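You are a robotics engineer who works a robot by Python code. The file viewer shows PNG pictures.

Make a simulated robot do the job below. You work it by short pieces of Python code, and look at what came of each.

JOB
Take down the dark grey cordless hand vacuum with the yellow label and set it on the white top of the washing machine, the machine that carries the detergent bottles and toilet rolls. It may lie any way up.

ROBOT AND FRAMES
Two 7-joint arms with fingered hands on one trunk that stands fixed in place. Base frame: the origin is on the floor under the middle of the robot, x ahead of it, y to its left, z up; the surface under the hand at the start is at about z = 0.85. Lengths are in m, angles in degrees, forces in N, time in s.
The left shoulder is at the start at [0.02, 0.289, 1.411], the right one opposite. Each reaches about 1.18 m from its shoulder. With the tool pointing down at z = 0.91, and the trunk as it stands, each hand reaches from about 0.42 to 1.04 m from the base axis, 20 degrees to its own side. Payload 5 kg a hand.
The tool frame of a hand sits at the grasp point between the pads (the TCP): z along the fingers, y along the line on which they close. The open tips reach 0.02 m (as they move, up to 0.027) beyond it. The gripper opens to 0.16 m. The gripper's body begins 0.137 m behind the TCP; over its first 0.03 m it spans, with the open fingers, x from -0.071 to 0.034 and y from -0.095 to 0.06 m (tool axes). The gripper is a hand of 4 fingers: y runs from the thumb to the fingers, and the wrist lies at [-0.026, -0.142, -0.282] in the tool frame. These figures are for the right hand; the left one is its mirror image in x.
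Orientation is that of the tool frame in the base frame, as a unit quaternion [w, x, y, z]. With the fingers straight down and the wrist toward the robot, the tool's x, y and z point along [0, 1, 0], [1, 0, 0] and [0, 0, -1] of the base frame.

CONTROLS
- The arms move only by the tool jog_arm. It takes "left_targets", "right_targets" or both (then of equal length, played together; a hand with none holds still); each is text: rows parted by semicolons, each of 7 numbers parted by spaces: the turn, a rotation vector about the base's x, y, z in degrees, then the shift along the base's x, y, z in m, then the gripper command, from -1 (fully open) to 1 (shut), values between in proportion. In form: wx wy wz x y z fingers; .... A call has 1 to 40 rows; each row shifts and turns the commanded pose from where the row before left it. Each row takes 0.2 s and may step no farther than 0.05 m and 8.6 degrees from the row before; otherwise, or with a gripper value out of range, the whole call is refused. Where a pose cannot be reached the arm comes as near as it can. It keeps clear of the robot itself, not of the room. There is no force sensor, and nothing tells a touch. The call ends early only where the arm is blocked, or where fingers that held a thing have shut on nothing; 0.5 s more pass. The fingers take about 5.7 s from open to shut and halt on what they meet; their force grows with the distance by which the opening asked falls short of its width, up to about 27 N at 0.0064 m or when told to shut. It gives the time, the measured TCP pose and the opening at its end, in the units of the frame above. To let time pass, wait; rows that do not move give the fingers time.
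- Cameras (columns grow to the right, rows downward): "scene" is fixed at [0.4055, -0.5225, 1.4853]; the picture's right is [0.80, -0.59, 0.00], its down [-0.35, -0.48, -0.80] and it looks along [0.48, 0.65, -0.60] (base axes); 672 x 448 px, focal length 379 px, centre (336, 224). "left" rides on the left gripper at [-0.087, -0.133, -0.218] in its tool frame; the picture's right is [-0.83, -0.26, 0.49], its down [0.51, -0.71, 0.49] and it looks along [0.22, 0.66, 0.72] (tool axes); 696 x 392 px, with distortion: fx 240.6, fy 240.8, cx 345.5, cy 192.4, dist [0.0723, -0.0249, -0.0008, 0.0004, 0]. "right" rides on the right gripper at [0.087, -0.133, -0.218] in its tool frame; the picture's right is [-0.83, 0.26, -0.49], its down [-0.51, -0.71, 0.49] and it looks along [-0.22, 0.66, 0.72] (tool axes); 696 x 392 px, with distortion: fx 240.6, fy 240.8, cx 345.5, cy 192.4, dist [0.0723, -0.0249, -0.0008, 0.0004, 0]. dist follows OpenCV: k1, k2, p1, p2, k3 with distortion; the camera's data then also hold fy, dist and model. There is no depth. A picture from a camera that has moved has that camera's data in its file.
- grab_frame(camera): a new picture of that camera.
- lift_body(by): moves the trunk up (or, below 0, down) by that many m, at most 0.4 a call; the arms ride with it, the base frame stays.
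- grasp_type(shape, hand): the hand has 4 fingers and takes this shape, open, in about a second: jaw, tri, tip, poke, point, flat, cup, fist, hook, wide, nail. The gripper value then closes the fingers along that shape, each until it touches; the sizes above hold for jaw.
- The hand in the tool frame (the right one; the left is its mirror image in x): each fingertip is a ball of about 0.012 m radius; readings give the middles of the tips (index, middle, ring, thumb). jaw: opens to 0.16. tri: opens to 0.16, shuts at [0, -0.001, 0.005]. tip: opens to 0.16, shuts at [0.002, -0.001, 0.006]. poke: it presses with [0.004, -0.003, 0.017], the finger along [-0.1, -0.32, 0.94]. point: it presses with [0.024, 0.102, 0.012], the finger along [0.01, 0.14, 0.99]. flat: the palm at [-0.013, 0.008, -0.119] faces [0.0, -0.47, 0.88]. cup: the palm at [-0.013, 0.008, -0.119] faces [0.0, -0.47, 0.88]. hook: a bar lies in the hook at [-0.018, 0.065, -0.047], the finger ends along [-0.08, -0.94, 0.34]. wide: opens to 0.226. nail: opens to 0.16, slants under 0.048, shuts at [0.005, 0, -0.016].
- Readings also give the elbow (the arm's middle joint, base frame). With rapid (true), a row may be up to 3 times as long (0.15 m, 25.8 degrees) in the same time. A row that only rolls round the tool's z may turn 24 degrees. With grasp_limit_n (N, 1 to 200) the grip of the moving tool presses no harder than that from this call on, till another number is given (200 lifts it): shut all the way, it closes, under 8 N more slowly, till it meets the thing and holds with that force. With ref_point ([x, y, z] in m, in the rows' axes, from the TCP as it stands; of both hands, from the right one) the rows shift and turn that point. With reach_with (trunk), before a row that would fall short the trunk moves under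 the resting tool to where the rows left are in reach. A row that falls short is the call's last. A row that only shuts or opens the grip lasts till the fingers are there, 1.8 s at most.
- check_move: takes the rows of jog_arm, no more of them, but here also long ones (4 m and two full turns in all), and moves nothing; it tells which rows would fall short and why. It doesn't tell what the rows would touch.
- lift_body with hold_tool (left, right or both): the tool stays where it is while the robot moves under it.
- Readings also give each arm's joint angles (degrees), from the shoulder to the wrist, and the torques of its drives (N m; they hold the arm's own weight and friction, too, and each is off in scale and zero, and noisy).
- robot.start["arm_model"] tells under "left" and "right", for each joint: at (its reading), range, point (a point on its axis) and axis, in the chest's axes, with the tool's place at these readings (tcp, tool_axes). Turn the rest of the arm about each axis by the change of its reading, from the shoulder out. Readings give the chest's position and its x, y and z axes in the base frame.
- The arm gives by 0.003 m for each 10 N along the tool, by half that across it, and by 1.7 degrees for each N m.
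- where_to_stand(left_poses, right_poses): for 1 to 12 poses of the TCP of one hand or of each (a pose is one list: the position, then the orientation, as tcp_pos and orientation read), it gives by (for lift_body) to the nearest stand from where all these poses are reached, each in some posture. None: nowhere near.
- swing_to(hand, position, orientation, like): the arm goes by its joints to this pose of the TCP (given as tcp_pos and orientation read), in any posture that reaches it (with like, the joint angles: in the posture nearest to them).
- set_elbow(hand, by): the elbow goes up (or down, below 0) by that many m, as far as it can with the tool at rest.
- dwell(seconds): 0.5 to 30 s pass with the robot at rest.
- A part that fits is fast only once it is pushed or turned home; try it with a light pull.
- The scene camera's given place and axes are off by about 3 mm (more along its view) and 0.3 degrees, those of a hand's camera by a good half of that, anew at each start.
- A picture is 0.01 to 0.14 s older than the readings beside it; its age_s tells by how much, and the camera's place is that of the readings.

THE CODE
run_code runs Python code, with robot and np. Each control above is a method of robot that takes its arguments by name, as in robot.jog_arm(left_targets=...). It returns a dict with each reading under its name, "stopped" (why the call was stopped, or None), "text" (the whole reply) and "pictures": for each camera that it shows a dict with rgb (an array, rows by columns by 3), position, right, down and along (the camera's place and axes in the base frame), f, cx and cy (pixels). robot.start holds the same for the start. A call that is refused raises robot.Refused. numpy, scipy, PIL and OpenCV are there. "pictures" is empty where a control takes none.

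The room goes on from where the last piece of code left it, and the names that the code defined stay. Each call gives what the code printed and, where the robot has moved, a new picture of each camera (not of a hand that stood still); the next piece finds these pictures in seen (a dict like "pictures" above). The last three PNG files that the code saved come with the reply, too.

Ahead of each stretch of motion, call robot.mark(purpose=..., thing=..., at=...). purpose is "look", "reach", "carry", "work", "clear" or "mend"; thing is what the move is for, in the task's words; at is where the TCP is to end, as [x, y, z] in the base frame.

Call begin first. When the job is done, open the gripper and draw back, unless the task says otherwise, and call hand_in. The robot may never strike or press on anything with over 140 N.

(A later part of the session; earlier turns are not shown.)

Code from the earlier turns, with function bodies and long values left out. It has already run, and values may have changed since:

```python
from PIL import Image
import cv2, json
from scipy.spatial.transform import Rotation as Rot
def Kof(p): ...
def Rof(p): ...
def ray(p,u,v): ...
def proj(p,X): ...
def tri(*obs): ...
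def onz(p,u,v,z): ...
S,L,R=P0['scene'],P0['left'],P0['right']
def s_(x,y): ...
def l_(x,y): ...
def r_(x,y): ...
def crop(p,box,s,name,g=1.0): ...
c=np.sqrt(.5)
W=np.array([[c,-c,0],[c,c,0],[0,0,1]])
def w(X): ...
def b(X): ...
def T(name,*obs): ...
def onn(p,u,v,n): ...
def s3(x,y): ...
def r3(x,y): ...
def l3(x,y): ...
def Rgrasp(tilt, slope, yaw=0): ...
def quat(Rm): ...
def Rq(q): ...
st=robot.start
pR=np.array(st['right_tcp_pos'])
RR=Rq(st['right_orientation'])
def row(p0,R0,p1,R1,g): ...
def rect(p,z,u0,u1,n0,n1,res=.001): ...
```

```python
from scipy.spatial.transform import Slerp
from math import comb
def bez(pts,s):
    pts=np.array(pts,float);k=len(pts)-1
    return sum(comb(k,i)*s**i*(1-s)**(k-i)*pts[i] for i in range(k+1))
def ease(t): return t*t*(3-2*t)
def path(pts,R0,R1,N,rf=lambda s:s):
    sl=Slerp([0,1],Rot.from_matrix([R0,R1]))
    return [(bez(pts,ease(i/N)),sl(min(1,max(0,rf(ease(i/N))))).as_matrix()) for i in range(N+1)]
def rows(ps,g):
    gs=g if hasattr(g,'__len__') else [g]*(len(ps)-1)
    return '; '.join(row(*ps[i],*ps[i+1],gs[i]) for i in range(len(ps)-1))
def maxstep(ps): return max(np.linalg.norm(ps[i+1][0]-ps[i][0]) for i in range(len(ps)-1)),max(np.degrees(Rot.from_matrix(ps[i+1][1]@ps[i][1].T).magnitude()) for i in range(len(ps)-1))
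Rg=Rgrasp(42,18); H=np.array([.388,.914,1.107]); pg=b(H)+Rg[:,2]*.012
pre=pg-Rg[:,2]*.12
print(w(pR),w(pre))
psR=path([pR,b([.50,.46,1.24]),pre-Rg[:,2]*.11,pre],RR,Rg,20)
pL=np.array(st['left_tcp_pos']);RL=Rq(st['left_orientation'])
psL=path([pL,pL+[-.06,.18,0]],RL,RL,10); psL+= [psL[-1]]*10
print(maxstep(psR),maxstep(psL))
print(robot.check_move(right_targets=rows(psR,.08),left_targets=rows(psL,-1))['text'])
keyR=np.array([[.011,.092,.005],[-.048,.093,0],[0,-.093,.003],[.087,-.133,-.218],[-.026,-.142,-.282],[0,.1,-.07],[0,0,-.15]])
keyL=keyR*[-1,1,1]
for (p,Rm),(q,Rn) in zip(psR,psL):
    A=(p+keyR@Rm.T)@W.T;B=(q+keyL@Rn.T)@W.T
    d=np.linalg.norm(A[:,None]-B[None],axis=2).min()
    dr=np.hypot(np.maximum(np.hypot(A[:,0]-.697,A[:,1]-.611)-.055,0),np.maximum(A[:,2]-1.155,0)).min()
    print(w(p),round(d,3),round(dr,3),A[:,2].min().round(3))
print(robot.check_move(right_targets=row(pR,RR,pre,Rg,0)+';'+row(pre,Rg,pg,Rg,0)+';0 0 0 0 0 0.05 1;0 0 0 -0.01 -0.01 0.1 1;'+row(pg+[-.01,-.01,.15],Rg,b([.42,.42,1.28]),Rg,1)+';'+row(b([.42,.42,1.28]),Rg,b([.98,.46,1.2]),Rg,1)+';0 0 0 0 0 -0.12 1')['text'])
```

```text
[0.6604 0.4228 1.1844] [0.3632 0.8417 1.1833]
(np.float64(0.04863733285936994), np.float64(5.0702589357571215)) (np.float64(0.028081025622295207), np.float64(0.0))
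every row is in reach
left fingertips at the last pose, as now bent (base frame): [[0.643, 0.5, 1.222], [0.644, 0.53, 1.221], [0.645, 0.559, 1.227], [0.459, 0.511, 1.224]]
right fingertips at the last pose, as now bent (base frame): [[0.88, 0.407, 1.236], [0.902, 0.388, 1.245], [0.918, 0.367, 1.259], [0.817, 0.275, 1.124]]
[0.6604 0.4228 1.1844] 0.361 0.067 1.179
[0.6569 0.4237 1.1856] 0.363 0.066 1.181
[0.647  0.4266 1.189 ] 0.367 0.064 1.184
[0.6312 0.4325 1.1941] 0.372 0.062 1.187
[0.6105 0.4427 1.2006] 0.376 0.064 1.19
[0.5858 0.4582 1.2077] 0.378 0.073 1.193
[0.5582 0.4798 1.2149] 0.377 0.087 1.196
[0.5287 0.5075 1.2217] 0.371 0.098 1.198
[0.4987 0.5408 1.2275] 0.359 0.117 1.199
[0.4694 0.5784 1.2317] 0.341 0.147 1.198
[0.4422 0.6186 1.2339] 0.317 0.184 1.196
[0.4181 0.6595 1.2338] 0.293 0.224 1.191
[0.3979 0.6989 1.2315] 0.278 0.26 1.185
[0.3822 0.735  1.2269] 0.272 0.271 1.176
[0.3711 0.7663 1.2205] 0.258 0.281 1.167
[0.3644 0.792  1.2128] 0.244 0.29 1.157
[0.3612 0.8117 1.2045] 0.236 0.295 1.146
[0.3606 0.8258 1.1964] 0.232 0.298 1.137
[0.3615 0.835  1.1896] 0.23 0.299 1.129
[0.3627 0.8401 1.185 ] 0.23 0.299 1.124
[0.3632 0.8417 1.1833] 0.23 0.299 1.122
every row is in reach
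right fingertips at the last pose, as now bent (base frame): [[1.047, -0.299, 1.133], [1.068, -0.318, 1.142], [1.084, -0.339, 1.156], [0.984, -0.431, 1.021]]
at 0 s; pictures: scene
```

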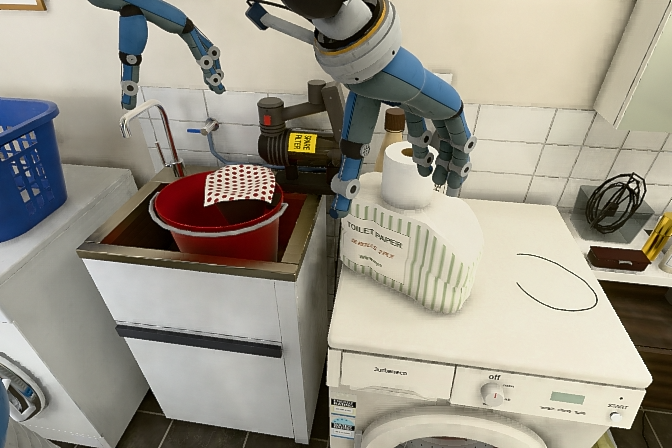

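```python
robot.mark(purpose='reach',thing='dark grey cordless hand vacuum',at=[float(x) for x in pg])
r=robot.jog_arm(right_targets=rows(psR,.08),left_targets=rows(psL,-1))
print(r['text']);P1=r['pictures']
crop(P1['scene'],(200,20,420,230),5,'a.png',.6)
crop(P1['left'],(300,20,470,190),6,'b.png',.6)
crop(P1['right'],(150,50,550,392),3,'c.png',.6)
```

```text
t: 5.3
left_tcp_pos: [0.5555, 0.5126, 1.2257]
left_orientation: [-0.001, 0.707, 0.707, -0.001]
left_width: 0.1595
left_shape: jaw
left_fingertips: [[-0.0108, 0.0909, 0.0059], [0.0187, 0.0919, 0.006], [0.0477, 0.0932, -0.0002], [-0.0002, -0.0928, 0.0029]]
left_joint angles: [171.0, 23.6, -23.8, 124.2, 22.7, -5.6, -55.6]
left_joint torques: [25.08, -19.92, 8.26, -12.34, 0.52, 1.71, 0.0]
left_elbow: [0.1158, 0.4808, 1.8079]
right_tcp_pos: [0.8501, 0.3358, 1.1869]
right_orientation: [0.27, 0.3, 0.874, 0.27]
right_width: 0.0734
right_shape: jaw
right_fingertips: [[0.0106, 0.0489, 0.0062], [-0.0189, 0.0486, 0.0057], [-0.0479, 0.0508, 0.0002], [0.0004, -0.0499, 0.0046]]
right_joint angles: [109.6, -13.5, 43.4, 70.0, -8.0, 30.7, -49.4]
right_joint torques: [53.18, 8.28, 14.97, -17.49, -1.2, 4.59, 0.32]
right_elbow: [0.4333, -0.1617, 1.5326]
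left joints allow a turn about the tool's z of: [200.0, -50.0]
right joints allow a turn about the tool's z of: [80.0, -70.0]
trunk travel left (down, up): [-0.412, 0.278]
chest position: [0.0106, 0.0052, 1.411]
chest axes: [[1.0, 0.0, -0.0071], [0.0, 1.0, -0.0042], [0.0071, 0.0042, 1.0]]
Traceback (most recent call last):
  File "code7", line 5, in <module>
    crop(P1['scene'],(200,20,420,230),5,'a.png',.6)
         ~~^^^^^^^^^
KeyError: 'scene'
at 5 s; pictures: scene, right, left
```

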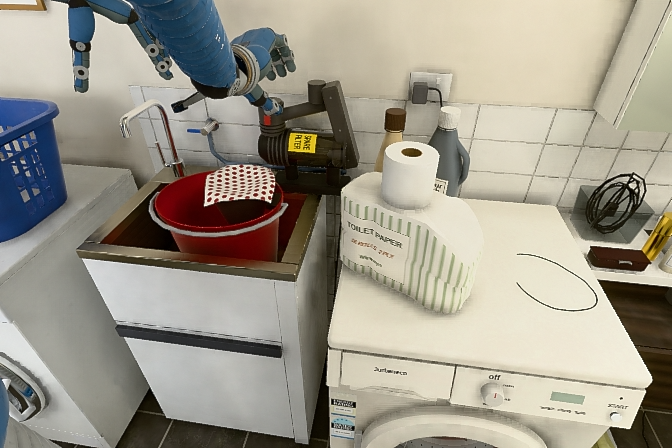

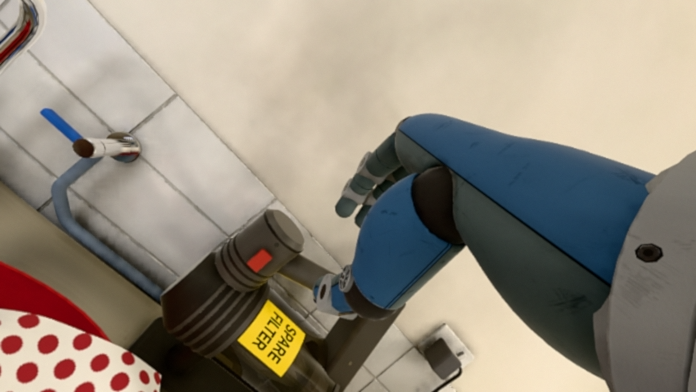

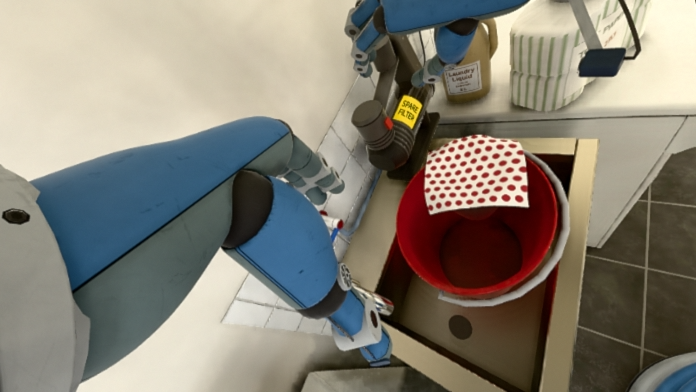

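```python
P1=dict(seen)
crop(P1['scene'],(220,20,400,210),6,'a.png',.55)
crop(P1['left'],(320,0,490,190),6,'b.png',.55)
crop(P1['right'],(110,120,450,392),4,'c.png',.55)
```

```text
at 5 s; pictures: a.png, b.png, c.png
```

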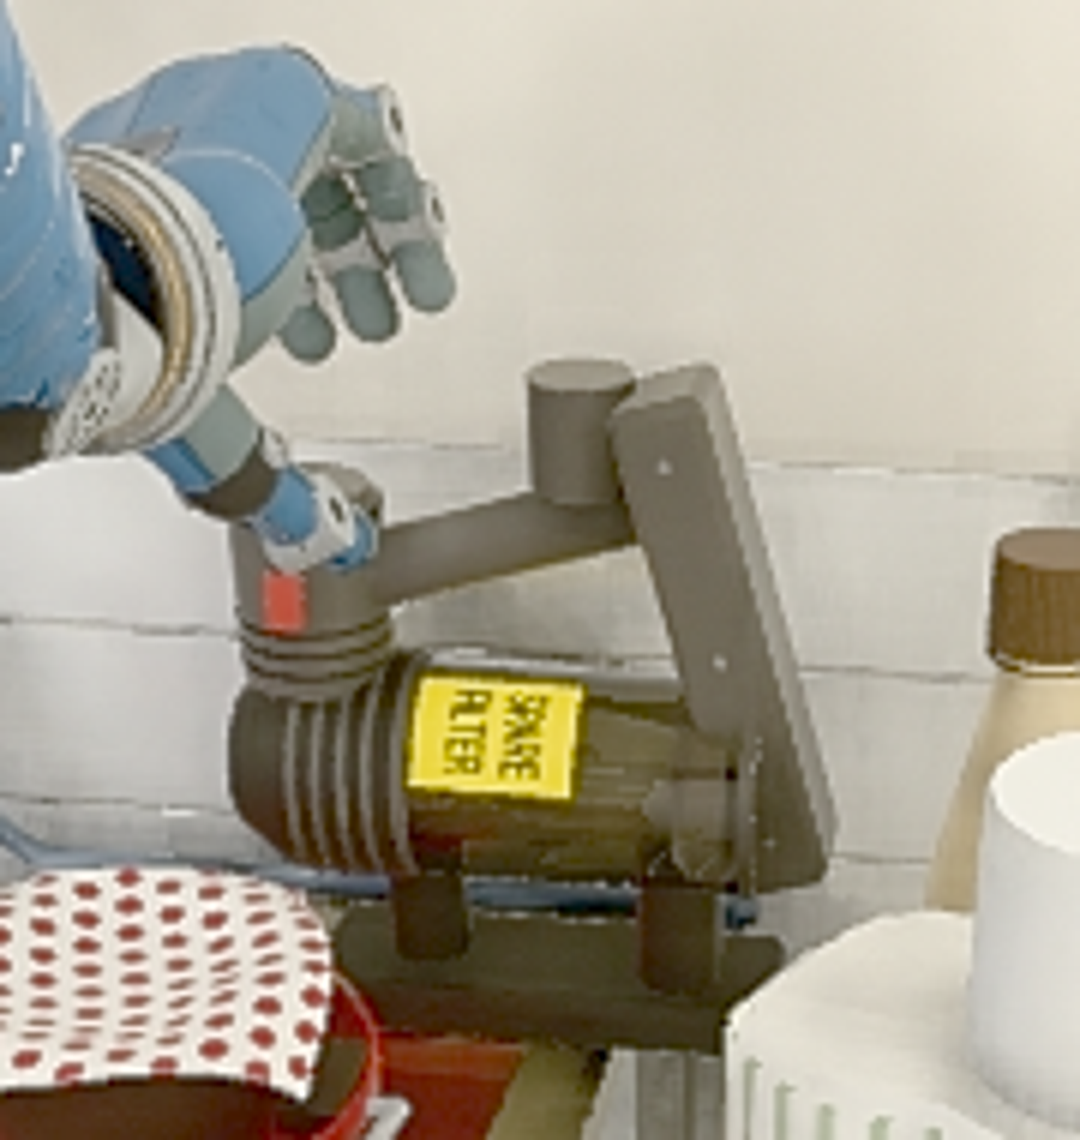

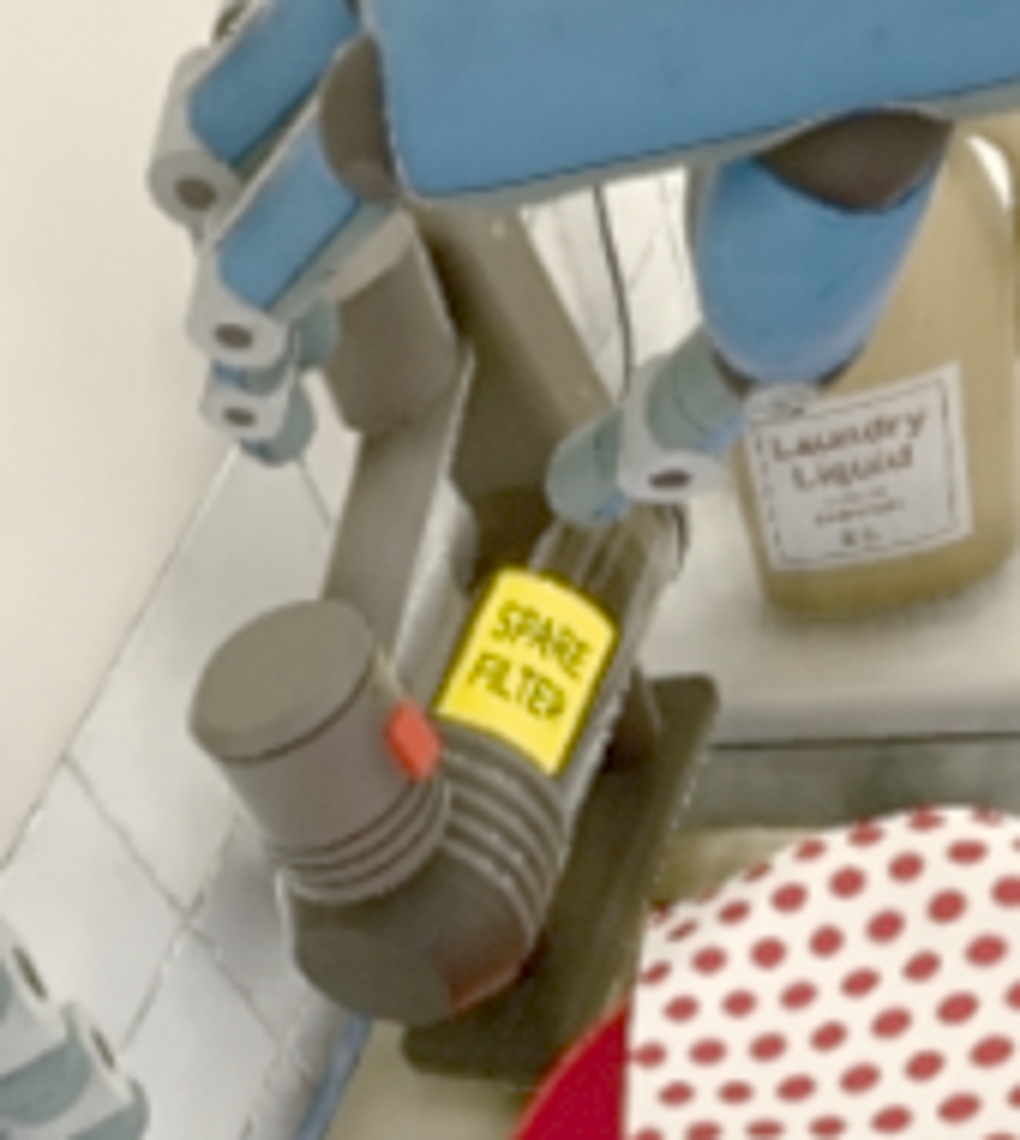

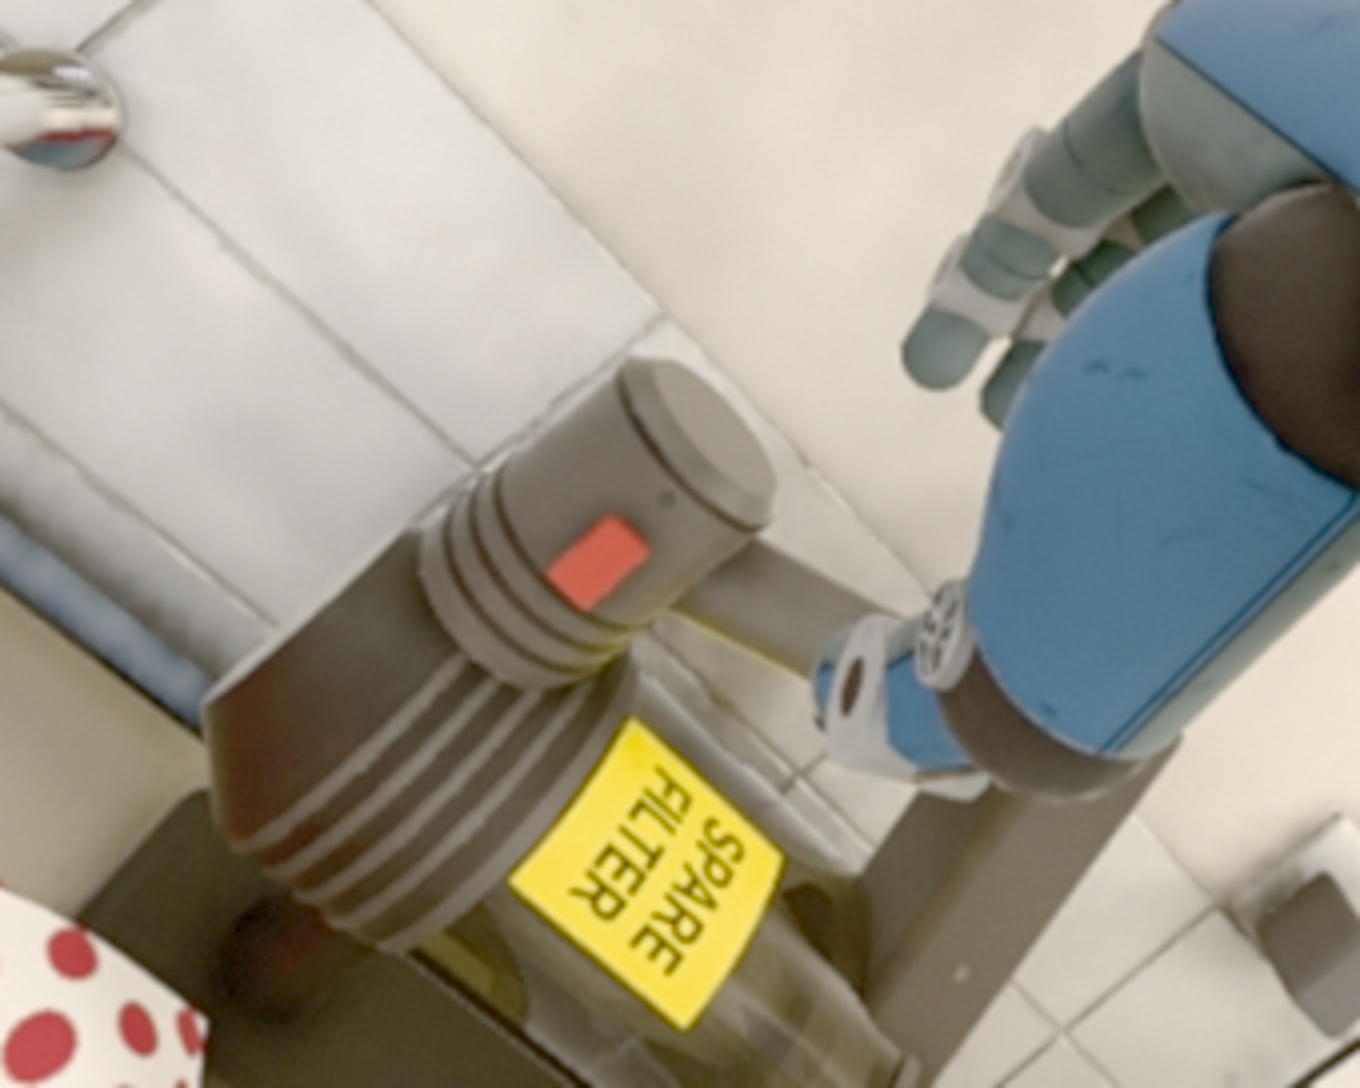

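```python
S1,L1,R1=P1['scene'],P1['left'],P1['right']
def s1(x,y): return (S1,220+x/6-.5,20+y/6-.5)
def l1(x,y): return (L1,320+x/6-.5,y/6-.5)
def r1(x,y): return (R1,110+x/4-.5,120+y/4-.5)
T('label TR',s1(583,685),l1(505,568),r1(785,857))
T('label BR',s1(572,798),l1(615,628),r1(686,1030))
T('label TL',s1(420,677),l1(435,715),r1(633,716))
T('label BL',s1(410,787),l1(552,775),r1(509,881))
T('red',s1(284,602),l1(418,742),r1(598,562))
T('motor top',s_(243,305),l1(275,672),r1(712,432))
T('plate BL',l1(403,1050),r1(190,795),s1(335,915))
T('plate FR',l1(712,680),l_(745,590),r_(620,465))
T('plate BR',s1(780,940),r_(590,300))
print(onn(*s1(780,940),.955),onn(*s1(600,1045),.872))
pc=np.array(r['right_tcp_pos']);Rc=Rq(r['right_orientation'])
def tool(Xw): return Rc.T@(b(Xw)-pc)
print('idx tip',tool(T('',s1(308,335),l1(277,430),r1(937,355))))
print('thumb tip',tool(T('',s1(345,540),l1(587,485))))
def onx(o,x):
    p,d=ray(*o);p=Rc.T@(p-pc);d=Rc.T@d;return p+d*(x-p[0])/d[0]
print('idx DIP',onx(l1(238,413),.024),'PIP',onx(l1(235,335),.024),'MCP',onx(l1(370,130),.011))
print('ring DIP',onx(s1(436,210),-.061),'PIP',onx(s1(396,118),-.061),'tip',onx(s1(428,283),-.048))
print('thumb IP',onx(l1(668,478),.016),tool(T('',l1(668,478),r1(852,686))))
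def cyl(a,c_,rad,n=24,m=2):
    a=np.array(a,float);c_=np.array(c_,float);d=(c_-a)/np.linalg.norm(c_-a)
    e=np.cross(d,[0,1,0]);e/=np.linalg.norm(e);f=np.cross(d,e)
    return [np.array([a+(c_-a)*s+rad*(np.cos(t)*e+np.sin(t)*f) for t in np.linspace(0,2*np.pi,n+1)]) for s in np.linspace(0,1,m)]
def boxl(poly,n0,n1):
    A=np.array([[u,n0,z] for u,z in poly+poly[:1]]);B=A.copy();B[:,1]=n1
    return [A,B]+[np.array([x,y]) for x,y in zip(A,B)]
n0=.914
model=cyl([.36,n0,1.099],[.47,n0,1.135],.018,m=5)+cyl([.324,n0,1.05],[.324,n0,1.128],.037)+cyl([.454,n0,1.14],[.454,n0,1.191],.023)+cyl([.31,n0,1.003],[.535,n0,1.003],.053)+boxl([(.315,.865),(.547,.865),(.547,.893),(.315,.893)],.872,.956)+boxl([(.472,1.182),(.509,1.193),(.569,.975),(.533,.964)],.882,.946)
def overlay(p,lines,box,s,name,g=.6,col=(255,0,255)):
    a=(255*(p['rgb']/255.)**g).astype(np.uint8)
    im=Image.fromarray(a).crop(box); im=np.array(im.resize((im.width*s,im.height*s),Image.BICUBIC))
    for l in lines:
        uv=(proj(p,l@W)+.5-box[:2])*s
        cv2.polylines(im,[uv.round().astype(np.int32)],False,col,1,cv2.LINE_AA)
    Image.fromarray(im).save(name)
overlay(S1,model,(220,50,400,210),6,'a.png')
overlay(L1,model,(320,0,490,190),6,'b.png')
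overlay(R1,model,(110,120,450,392),4,'c.png')
```

```text
label TR [0.4541 0.8988 1.0528] [array([-0.2,  0.9]), array([-0. ,  0.2]), array([ 1.8, -1.5])]
label BR [0.4548 0.8621 1.014 ] [array([-0.2,  0.6]), array([0.1, 0.6]), array([ 2.3, -1.3])]
label TL [0.3767 0.8996 1.0522] [array([0.1, 0.7]), array([0.4, 0.1]), array([ 1.3, -1.9])]
label BL [0.3778 0.8622 1.014 ] [array([-0.2,  0.6]), array([0.2, 0.3]), array([ 2.1, -1.6])]
red [0.3231 0.8701 1.0958] [array([-0.4,  1.1]), array([-0.3, -0.1]), array([ 2.2, -1.1])]
motor top [0.3236 0.9132 1.1333] [array([-0.3,  1.6]), array([-0.4, -0.3]), array([ 2.1, -1.3])]
plate BL [0.3086 0.9469 0.8973] [array([1.1, 1. ]), array([ 1.8, -2.2]), array([ 0.6, -0.3])]
plate FR [0.5445 0.8723 0.8899] [array([0.6, 0.7]), array([ 0.1, -0.1]), array([ 0.2, -1.1])]
plate BR [0.5441 1.0079 0.8714] [array([ 1.8, -1.2]), array([-2.8,  1.7])]
[0.5438 0.955  0.8962] [0.4631 0.872  0.8757]
 [0.3439 0.8829 1.2093] [array([0.1, 1.3]), array([-0.4, -0.3]), array([ 1.3, -1.4])]
idx tip [0.0118 0.0513 0.0092]
 [0.374  0.8102 1.1504] [array([-0.2,  0.5]), array([-0.3, -0.6])]
thumb tip [ 0.0016 -0.0465  0.0093]
idx DIP [ 0.024   0.0632 -0.0136] PIP [ 0.024   0.0689 -0.047 ] MCP [ 0.011   0.0493 -0.1085]
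ring DIP [-0.061   0.0753 -0.0142] PIP [-0.061   0.0939 -0.0479] tip [-0.048   0.0562  0.0024]
 [0.3573 0.7776 1.158 ] [array([-0. ,  1.1]), array([ 1.9, -0.2])]
thumb IP [ 0.016  -0.0608 -0.0258] [ 0.0152 -0.0624 -0.0218]
at 5 s; pictures: a.png, b.png, c.png
```

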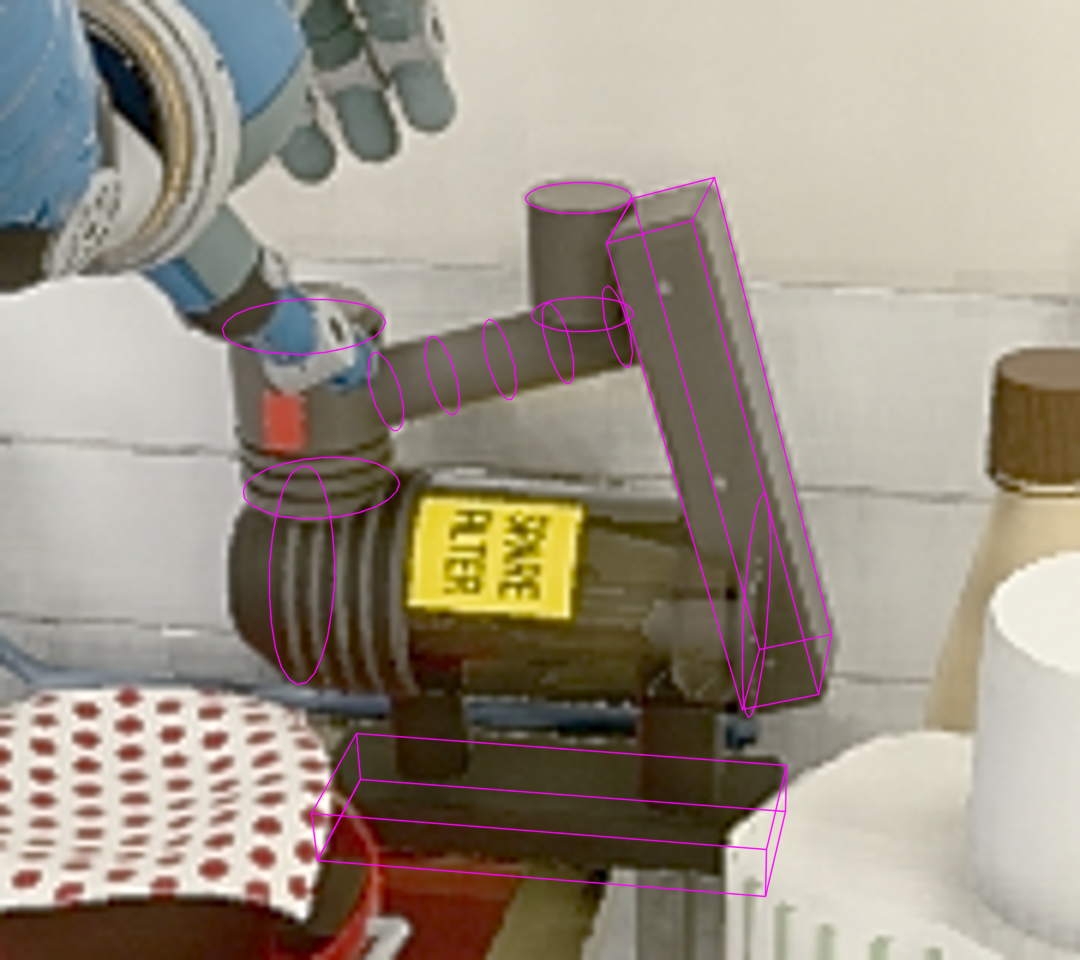

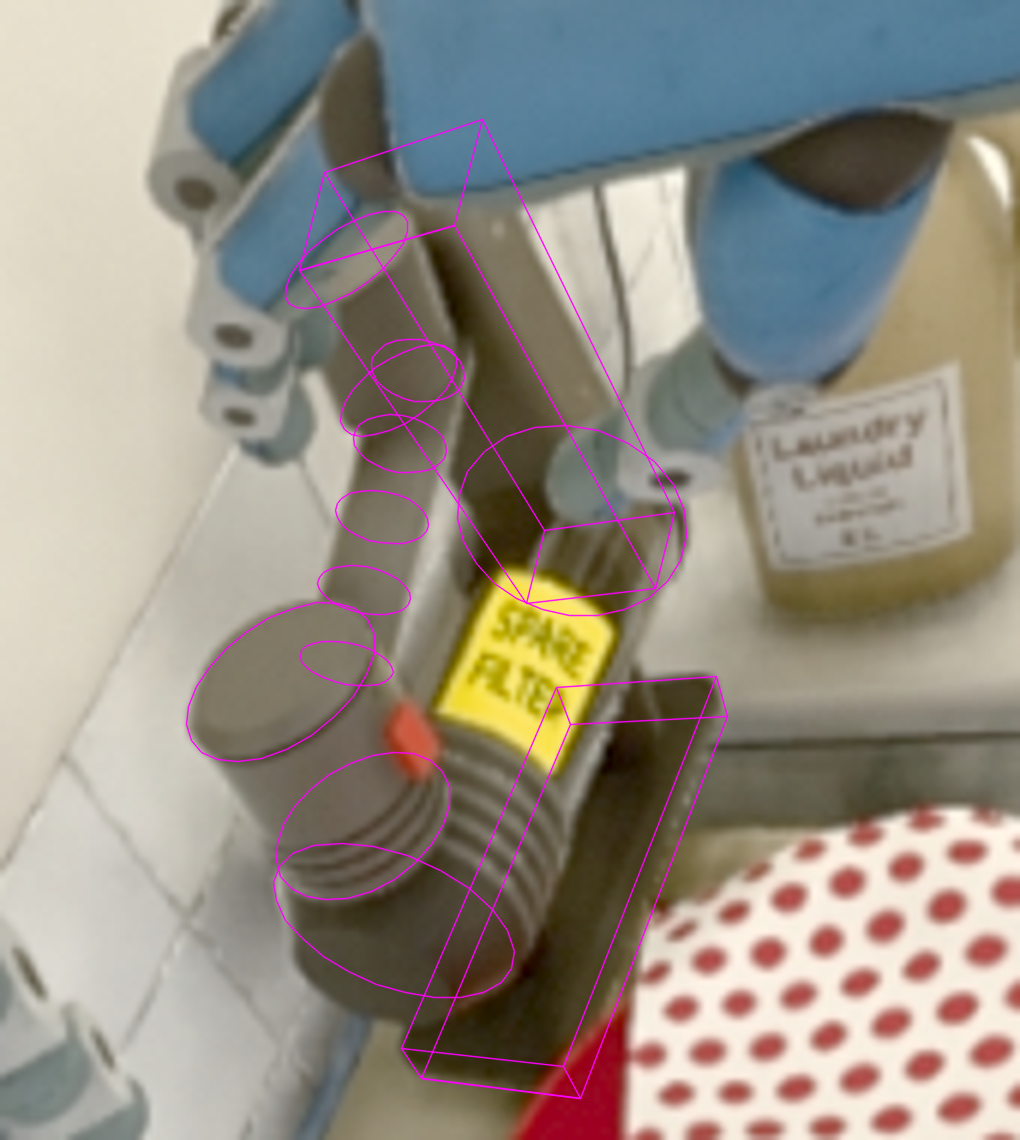

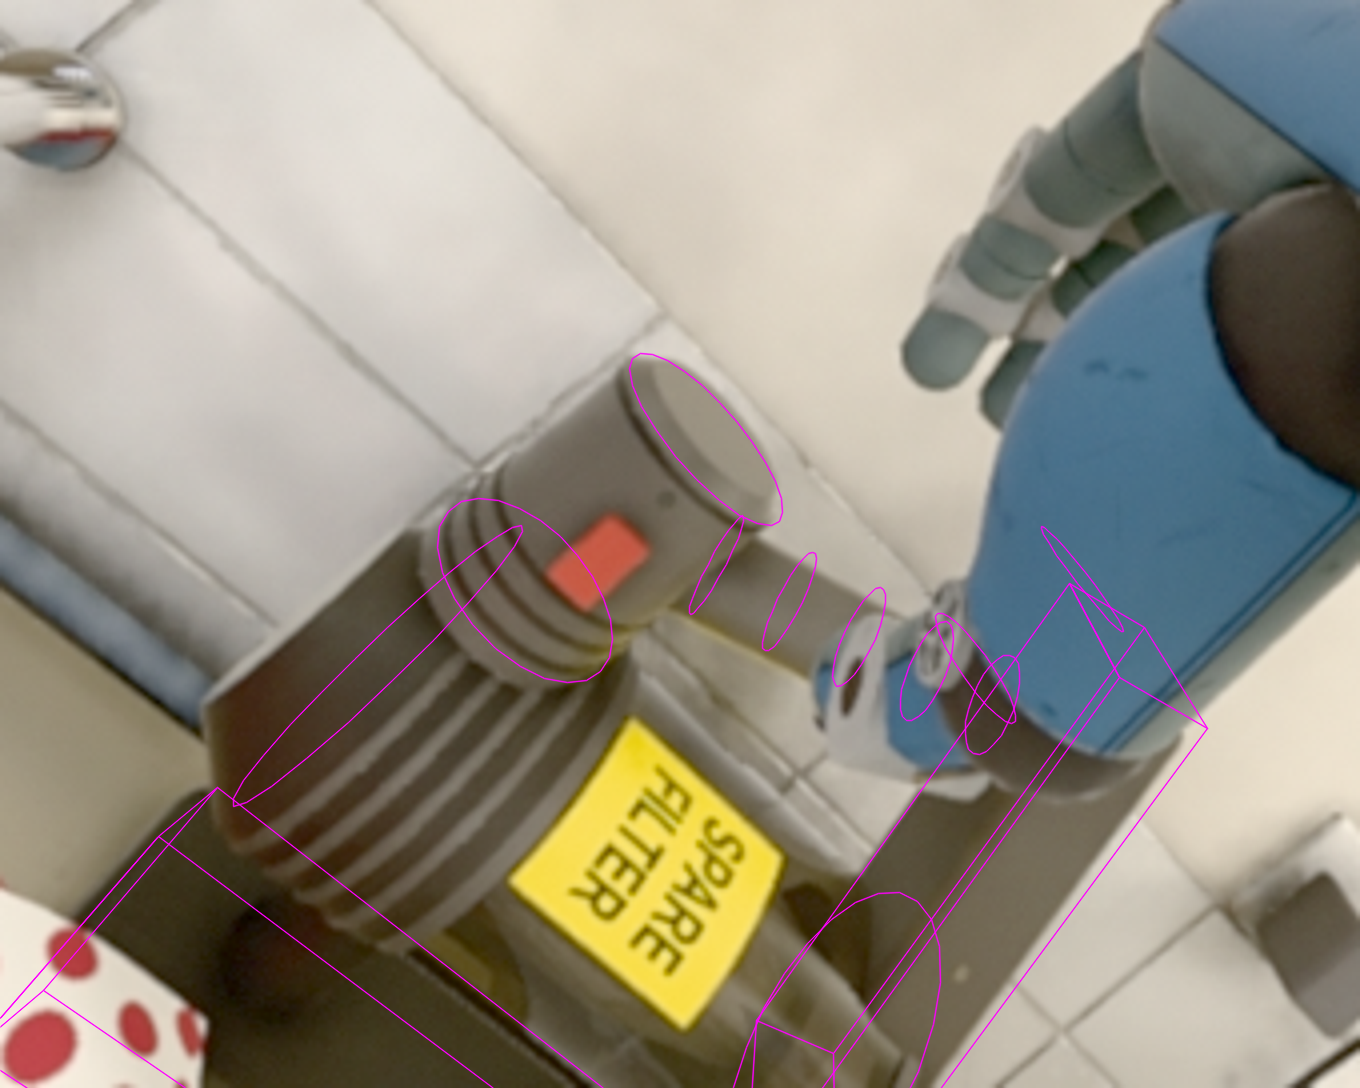

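```python
def sd_cyl(P,a,c_,rad):
    a=np.array(a);c_=np.array(c_);Ln=np.linalg.norm(c_-a);d=(c_-a)/Ln
    t=(P-a)@d;rr=np.linalg.norm(P-a-t[:,None]*d,axis=1)-rad;h=np.abs(t-Ln/2)-Ln/2
    return np.minimum(np.maximum(rr,h),0)+np.hypot(np.maximum(rr,0),np.maximum(h,0))
def sd_batt(P):
    ce=np.array([.521,.914,1.0785]);a=np.radians(15.4)
    ax=np.array([[np.cos(a),0,np.sin(a)],[0,1,0],[-np.sin(a),0,np.cos(a)]])
    q=np.abs((P-ce)@ax.T)-[.02,.032,.114]
    return np.linalg.norm(np.maximum(q,0),axis=1)+np.minimum(q.max(1),0)
parts=dict(handle=lambda P:sd_cyl(P,[.34,n0,1.0925],[.49,n0,1.1415],.0175),motor=lambda P:sd_cyl(P,[.324,n0,1.03],[.324,n0,1.134],.037),knob=lambda P:sd_cyl(P,[.454,n0,1.135],[.454,n0,1.191],.023),bin=lambda P:sd_cyl(P,[.29,n0,1.003],[.535,n0,1.003],.055),rail=lambda P:sd_cyl(P,[.37,n0,1.052],[.5,n0,1.052],.013),batt=sd_batt,wall=lambda P:1.005-P[:,1],red=lambda P:np.linalg.norm(P-[.323,.874,1.096],axis=1)-.016)
def finger(k,y):
    if k==3: pts=[[0,y,.005,.012],[0,y*.85-.022,-.026,.018],[0,y*.55-.043,-.068,.02],[0,-.05,-.125,.027]]
    else:
        x=[.011,-.019,-.048][k];dz=[0,0,-.006][k];ey=[0,.008,.008][k]
        pts=[[x,y,.006+dz,.012],[x,y*.87+.018+ey*.5,-.017+dz,.014],[x,y*.62+.036+ey,-.05+dz,.015],[x,.047,-.105,.016]]
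    pts=np.array(pts);return np.vstack([np.linspace(pts[i],pts[i+1],6) for i in range(3)])
def gpose(tilt,slope,tw,u0,dep,dy=0):
    Rm=Rgrasp(tilt,slope)@Rot.from_euler('z',-tw,degrees=True).as_matrix()
    return b([u0,n0,1.099+(u0-.36)*.036/.11])+Rm@[0,dy,dep],Rm
def dists(p,Rm,k,y):
    F=finger(k,y);P=(p+F[:,:3]@Rm.T)@W.T
    return {n:(f(P)-F[:,3]) for n,f in parts.items()},P
def evalg(*a,y0=.049):
    p,Rm=gpose(*a);out=[]
    for k in range(4):
        sg=-1 if k==3 else 1
        ap=min((v.min(),n) for s in np.arange(0,.1,.005) for n,v in dists(p-Rm[:,2]*s,Rm,k,sg*y0)[0].items())
        for y in np.arange(y0,.0115,-.001):
            d,P=dists(p,Rm,k,sg*y);m=min((v.min(),n) for n,v in d.items())
            if m[0]<0:break
        o=min((v.min(),n) for n,v in d.items() if n!=m[1])
        out.append('%s app %.0f %s| y%.0f %s(%.0f) u%.3f oth %.0f %s'%('IMRT'[k],ap[0]*1e3,ap[1],y*1e3,m[1],m[0]*1e3,P[d[m[1]].argmin(),0],o[0]*1e3,o[1]))
    wr=p+Rm@[-.026,-.142,-.282]
    print(a,'wrist',w(wr),np.linalg.norm(wr-[.02,-.289,1.411]).round(3));print('    '+'\n    '.join(out))
for a in [(42,18,0,.388,.012),(42,18,15,.398,.012),(42,18,22,.402,.012),(42,18,22,.408,.012),(44,22,22,.406,.012),(42,14,22,.402,.012),(42,18,30,.405,.012)]: evalg(*a)
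```

```text
(42, 18, 0, 0.388, 0.012) wrist [0.3801 0.6278 1.2167] 0.856
    I app 4 motor| y28 motor(-0) u0.366 oth 4 handle
    M app 20 handle| y23 handle(-0) u0.405 oth 25 knob
    R app 6 knob| y26 handle(-1) u0.431 oth 1 knob
    T app -0 bin| y49 bin(-0) u0.402 oth 3 rail
(42, 18, 15, 0.398, 0.012) wrist [0.4218 0.6364 1.2384] 0.869
    I app 0 motor| y39 motor(-0) u0.362 oth 10 handle
    M app 23 handle| y19 handle(-0) u0.410 oth 22 knob
    R app 14 knob| y16 knob(-1) u0.435 oth 1 handle
    T app 7 rail| y26 handle(-0) u0.414 oth 9 rail
(42, 18, 22, 0.402, 0.012) wrist [0.4387 0.6427 1.2499] 0.877
    I app -2 motor| y49 motor(-1) u0.357 oth 16 handle
    M app 23 handle| y17 handle(-0) u0.412 oth 20 knob
    R app 18 knob| y12 knob(-1) u0.437 oth 2 handle
    T app 9 rail| y27 handle(-0) u0.421 oth 12 rail
(42, 18, 22, 0.408, 0.012) wrist [0.4447 0.6427 1.2518] 0.878
    I app 3 motor| y30 handle(-0) u0.384 oth 1 motor
    M app 23 handle| y17 handle(-0) u0.418 oth 15 knob
    R app 13 knob| y15 knob(-1) u0.441 oth 5 handle
    T app 10 rail| y27 handle(-0) u0.427 oth 14 rail
(44, 22, 22, 0.406, 0.012) wrist [0.4366 0.6387 1.2446] 0.873
    I app -2 motor| y49 motor(-1) u0.358 oth 15 handle
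    M app 23 handle| y17 handle(-0) u0.415 oth 17 knob
    R app 19 knob| y14 knob(-0) u0.438 oth 5 handle
    T app 10 rail| y28 handle(-0) u0.427 oth 14 rail
(42, 14, 22, 0.402, 0.012) wrist [0.4482 0.6427 1.247 ] 0.879
    I app 1 motor| y40 motor(-0) u0.363 oth 9 handle
    M app 23 handle| y17 handle(-0) u0.412 oth 20 knob
    R app 13 knob| y13 knob(-0) u0.438 oth 2 handle
    T app 7 rail| y26 handle(-1) u0.419 oth 11 rail
(42, 18, 30, 0.405, 0.012) wrist [0.4547 0.6516 1.2635] 0.887
    I app -7 motor| y49 motor(-7) u0.354 oth 11 handle
    M app 22 handle| y16 handle(-0) u0.412 oth 20 knob
    R app 22 wall| y12 knob(4) u0.434 oth 7 handle
    T app 11 rail| y29 handle(-1) u0.429 oth 14 rail
at 5 s; pictures: none, as the robot has not moved
```

```python
for a in [(42,20,8,.405,.012,.003),(45,20,10,.406,.012,.004),(45,23,10,.408,.012,.004),(48,22,12,.408,.012,.004),(45,25,6,.408,.012,.004),(48,25,10,.408,.012,.004)]:
    evalg(*a);p_,R_=gpose(*a)
    print(robot.check_move(right_targets=row(pre,Rg,p_,R_,0.08))['text'].split('\n')[0])
```

```text
(42, 20, 8, 0.405, 0.012, 0.003) wrist [0.4094 0.6337 1.2334] 0.864
    I app 12 motor| y22 handle(-1) u0.389 oth 8 motor
    M app 25 handle| y17 handle(-1) u0.420 oth 13 knob
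    R app 3 knob| y23 knob(-1) u0.442 oth 6 handle
    T app 7 rail| y28 handle(-1) u0.418 oth 11 rail
every row is in reach
(45, 20, 10, 0.406, 0.012, 0.004) wrist [0.4191 0.6302 1.2231] 0.865
    I app 11 motor| y22 handle(-0) u0.388 oth 7 motor
    M app 26 handle| y16 handle(-0) u0.419 oth 13 knob
    R app 4 knob| y21 knob(-1) u0.441 oth 6 handle
    T app 6 rail| y29 handle(-1) u0.420 oth 11 rail
every row is in reach
(45, 23, 10, 0.408, 0.012, 0.004) wrist [0.4153 0.6302 1.2243] 0.864
    I app 11 motor| y22 handle(-0) u0.390 oth 6 motor
    M app 27 handle| y16 handle(-0) u0.421 oth 12 knob
    R app 7 knob| y22 knob(-0) u0.441 oth 8 handle
    T app 7 rail| y30 handle(-0) u0.424 oth 12 rail
every row is in reach
(48, 22, 12, 0.408, 0.012, 0.004) wrist [0.4266 0.6266 1.2132] 0.866
    I app 9 motor| y23 handle(-0) u0.388 oth 5 motor
    M app 27 handle| y15 handle(-0) u0.420 oth 12 knob
    R app 7 knob| y21 knob(-0) u0.440 oth 8 handle
    T app 5 rail| y30 handle(-0) u0.424 oth 12 rail
every row is in reach
(45, 25, 6, 0.408, 0.012, 0.004) wrist [0.404  0.628  1.2186] 0.861
    I app 13 motor| y21 handle(-0) u0.391 oth 8 motor
    M app 26 handle| y17 handle(-0) u0.422 oth 10 knob
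    R app 4 knob| y25 knob(-0) u0.442 oth 9 handle
    T app 7 rail| y29 handle(-1) u0.422 oth 12 rail
every row is in reach
(48, 25, 10, 0.408, 0.012, 0.004) wrist [0.4178 0.6254 1.2109] 0.863
    I app 9 motor| y22 handle(-1) u0.389 oth 4 motor
    M app 27 handle| y15 handle(-1) u0.420 oth 11 knob
    R app 8 knob| y22 knob(-0) u0.439 oth 9 handle
    T app 6 rail| y30 handle(-0) u0.425 oth 12 rail
every row is in reach
at 5 s; pictures: scene
```

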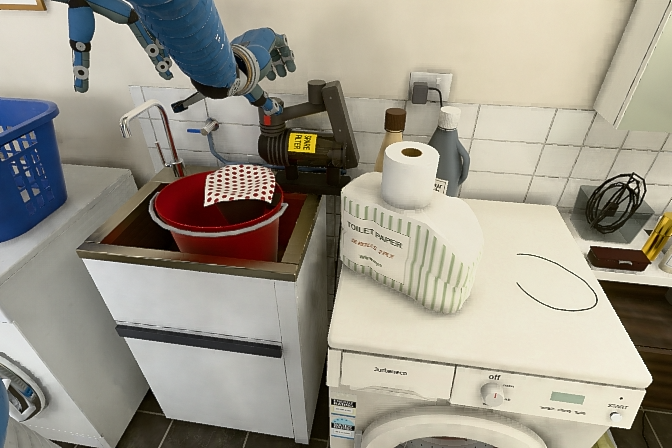

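```python
a=(44,21,10,.403,.012,.002)
evalg(*a,y0=.046)
pg2,Rg2=gpose(*a)
ps=path([pre,pg2-Rg2[:,2]*.07,pg2],Rg,Rg2,10,rf=lambda s:s*1.6)
for p_,R_ in ps:
    print(w(p_),[('%.0f %s'%(m[0]*1e3,m[1])) for m in [min((v.min(),n) for n,v in dists(p_,R_,k,(-1 if k==3 else 1)*.046)[0].items()) for k in range(4)]])
pgc=pg2-Rg2[:,1]*.002
ps=path([pre,pgc-Rg2[:,2]*.07,pgc],Rg,Rg2,10,rf=lambda s:s*1.6)
print(robot.check_move(right_targets=rows(ps,.15)+';0 0 0 0 0 0.03 1;0 0 0 -0.005 -0.005 0.03 1;0 0 0 -0.005 -0.005 0.04 1;0 0 0 -0.01 -0.01 0.04 1')['text'])
# bucket and cloth
T('cloth',(S1,204,206),(L1,429,214))
T('cloth2',(S1,271,203),(L1,528,207),(L,448,284))
T('c',(L1,429,214),(L,363,279))
T('c',(S1,204,206),(L1,528,207),(L,448,284))
circ=lambda cu,cn,z,rad:np.array([[cu+rad*np.cos(t),cn+rad*np.sin(t),z] for t in np.linspace(0,2*np.pi,60)])
Image.fromarray(np.hstack([rect(p,.965,0,.6,.45,1.02) for p in (S1,L,L1)])).save('a.png')
```

```text
(44, 21, 10, 0.403, 0.012, 0.002) wrist [0.4132 0.6305 1.2258] 0.864
    I app 6 motor| y24 handle(-0) u0.385 oth 3 motor
    M app 21 handle| y18 handle(-0) u0.416 oth 16 knob
    R app 6 knob| y21 knob(-1) u0.439 oth 5 handle
    T app 6 rail| y27 handle(-1) u0.417 oth 11 rail
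[0.3632 0.8417 1.1833] ['59 motor', '57 knob', '45 knob', '67 motor']
[0.3645 0.8436 1.1816] ['57 motor', '55 knob', '42 knob', '66 motor']
[0.3681 0.8488 1.1769] ['52 motor', '50 knob', '36 knob', '63 motor']
[0.3733 0.8569 1.1695] ['44 motor', '42 knob', '27 knob', '59 motor']
[0.3794 0.8671 1.16  ] ['33 motor', '36 knob', '17 knob', '49 handle']
[0.3857 0.8789 1.149 ] ['21 motor', '32 knob', '8 knob', '35 handle']
[0.3918 0.8914 1.1372] ['9 motor', '29 handle', '7 knob', '23 handle']
[0.3972 0.9035 1.1257] ['6 motor', '23 handle', '9 knob', '15 handle']
[0.4015 0.9138 1.1158] ['8 motor', '22 handle', '13 knob', '14 handle']
[0.4043 0.921  1.1088] ['9 motor', '23 handle', '18 knob', '10 rail']
[0.4053 0.9238 1.1062] ['10 motor', '24 handle', '20 knob', '6 rail']
every row is in reach
right fingertips at the last pose, as now bent (base frame): [[0.925, 0.389, 1.266], [0.946, 0.374, 1.28], [0.963, 0.358, 1.298], [0.911, 0.305, 1.215]]
cloth [0.1819 0.7606 0.9102] [array([ 9.8, -9.8]), array([10.8, 14.4])]
cloth2 [0.2932 0.6479 0.9234] [array([-34.3,  16.1]), array([-15.3, -17.5]), array([ -3.6, -29.8])]
c [0.1809 0.7663 0.9838] [array([0.1, 0.1]), array([-0.1, -0.1])]
c [0.2319 0.6165 0.9776] [array([-0. ,  0.1]), array([0.5, 0.1]), array([-0.5, -0.2])]
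at 5 s; pictures: scene, a.png
```

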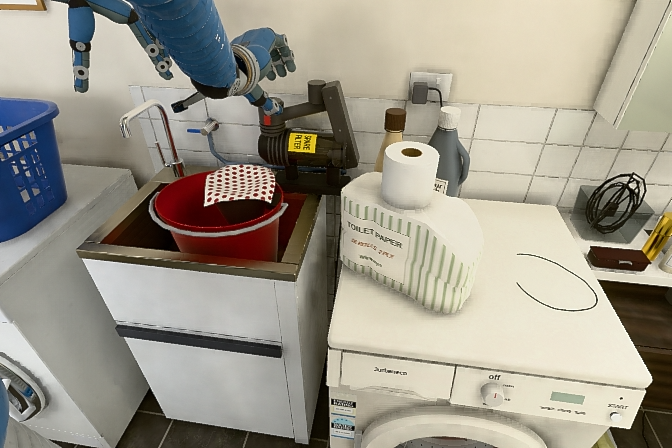

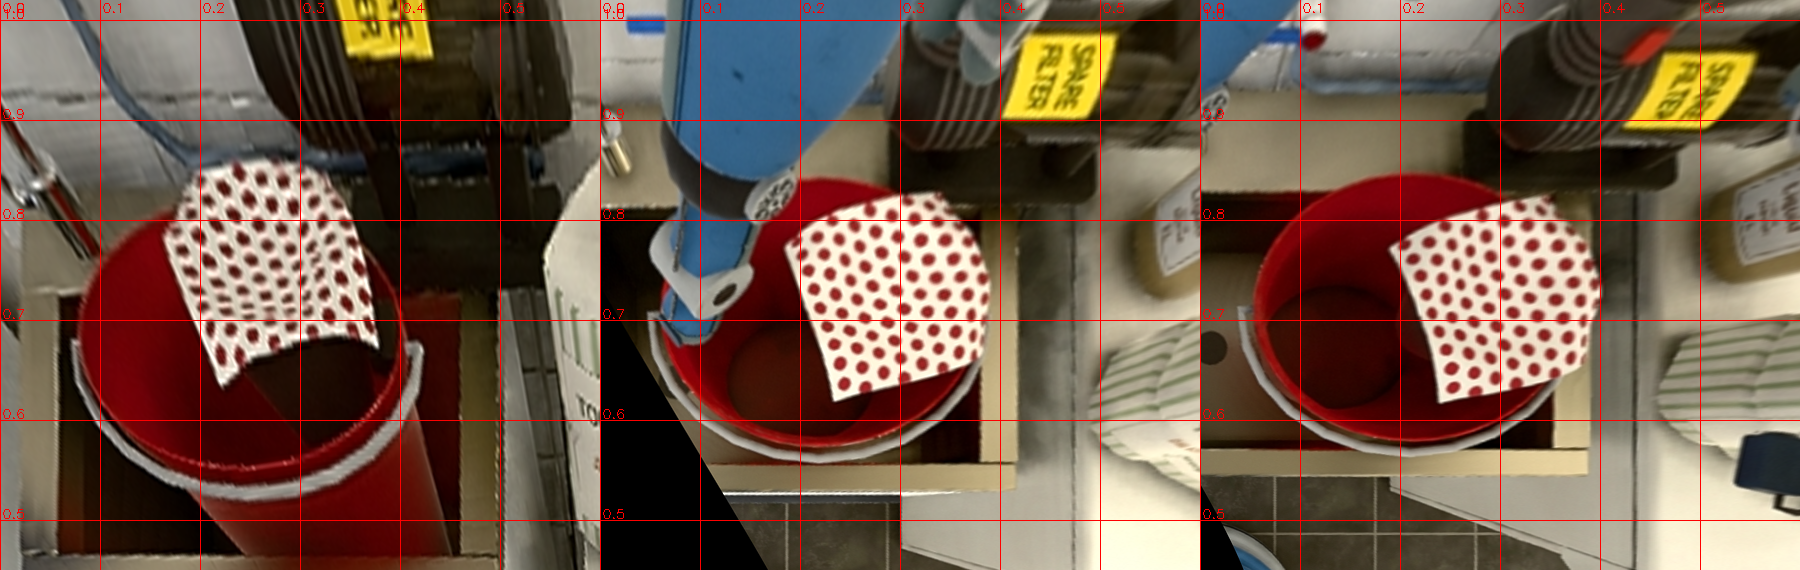

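View /workdir/runs/start0/a.png

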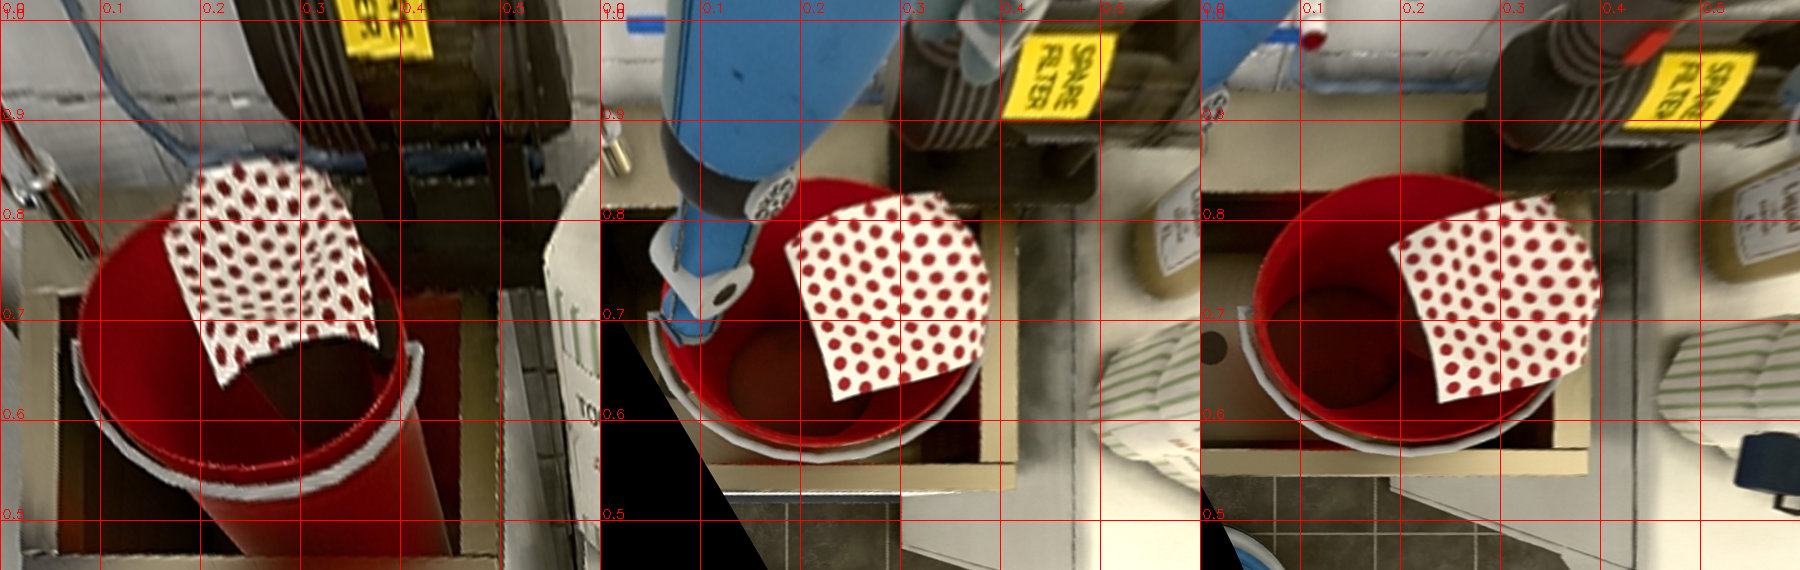

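```python
robot.mark(purpose='reach',thing='dark grey cordless hand vacuum',at=[float(x) for x in pgc])
r=robot.jog_arm(right_targets=rows(ps,.14))
def rep(r):
    print('\n'.join(l for l in r['text'].split('\n') if not l.startswith('left')));print('stopped',r['stopped'])
    return np.array(r['right_tcp_pos']),Rq(r['right_orientation'])
pc,Rc=rep(r)
print(w(pc),'err tool',Rg2.T@(pc-pgc),Rot.from_matrix(Rc@Rg2.T).as_rotvec(degrees=True))
def grab():
    return {k:robot.grab_frame(camera=k)['pictures'][k] for k in ('scene','left','right')}
P2=grab()
overlay(P2['scene'],model[:5],(220,30,400,210),6,'a.png')
overlay(P2['left'],model[:5],(320,0,490,190),6,'b.png')
overlay(P2['right'],model[:5],(150,100,450,392),4,'c.png')
```

```text
t: 8.0
right_tcp_pos: [0.9411, 0.3654, 1.1056]
right_orientation: [0.315, 0.203, 0.892, 0.25]
right_width: 0.0699
right_shape: jaw
right_fingertips: [[0.0094, 0.0468, 0.0059], [-0.0191, 0.0465, 0.0066], [-0.0477, 0.0485, 0.0002], [0.001, -0.0484, 0.0048]]
right_joint angles: [84.2, -20.1, 56.0, 26.3, -92.8, 9.1, 0.5]
right_joint torques: [56.33, -4.93, 11.72, -12.62, 0.75, 4.92, 0.4]
right_elbow: [0.4249, -0.1091, 1.3526]
right joints allow a turn about the tool's z of: [0.0, 0.0]
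trunk travel left (down, up): [-0.412, 0.278]
chest position: [0.0102, 0.0056, 1.4104]
chest axes: [[1.0, -0.0002, -0.0075], [0.0001, 1.0, -0.0048], [0.0075, 0.0048, 1.0]]
stopped None
[0.4071 0.9238 1.1056] err tool [-0.0013  0.001   0.0009] [-0.0269  0.3758  0.853 ]
at 8 s; pictures: scene, right, a.png, b.png, c.png
```

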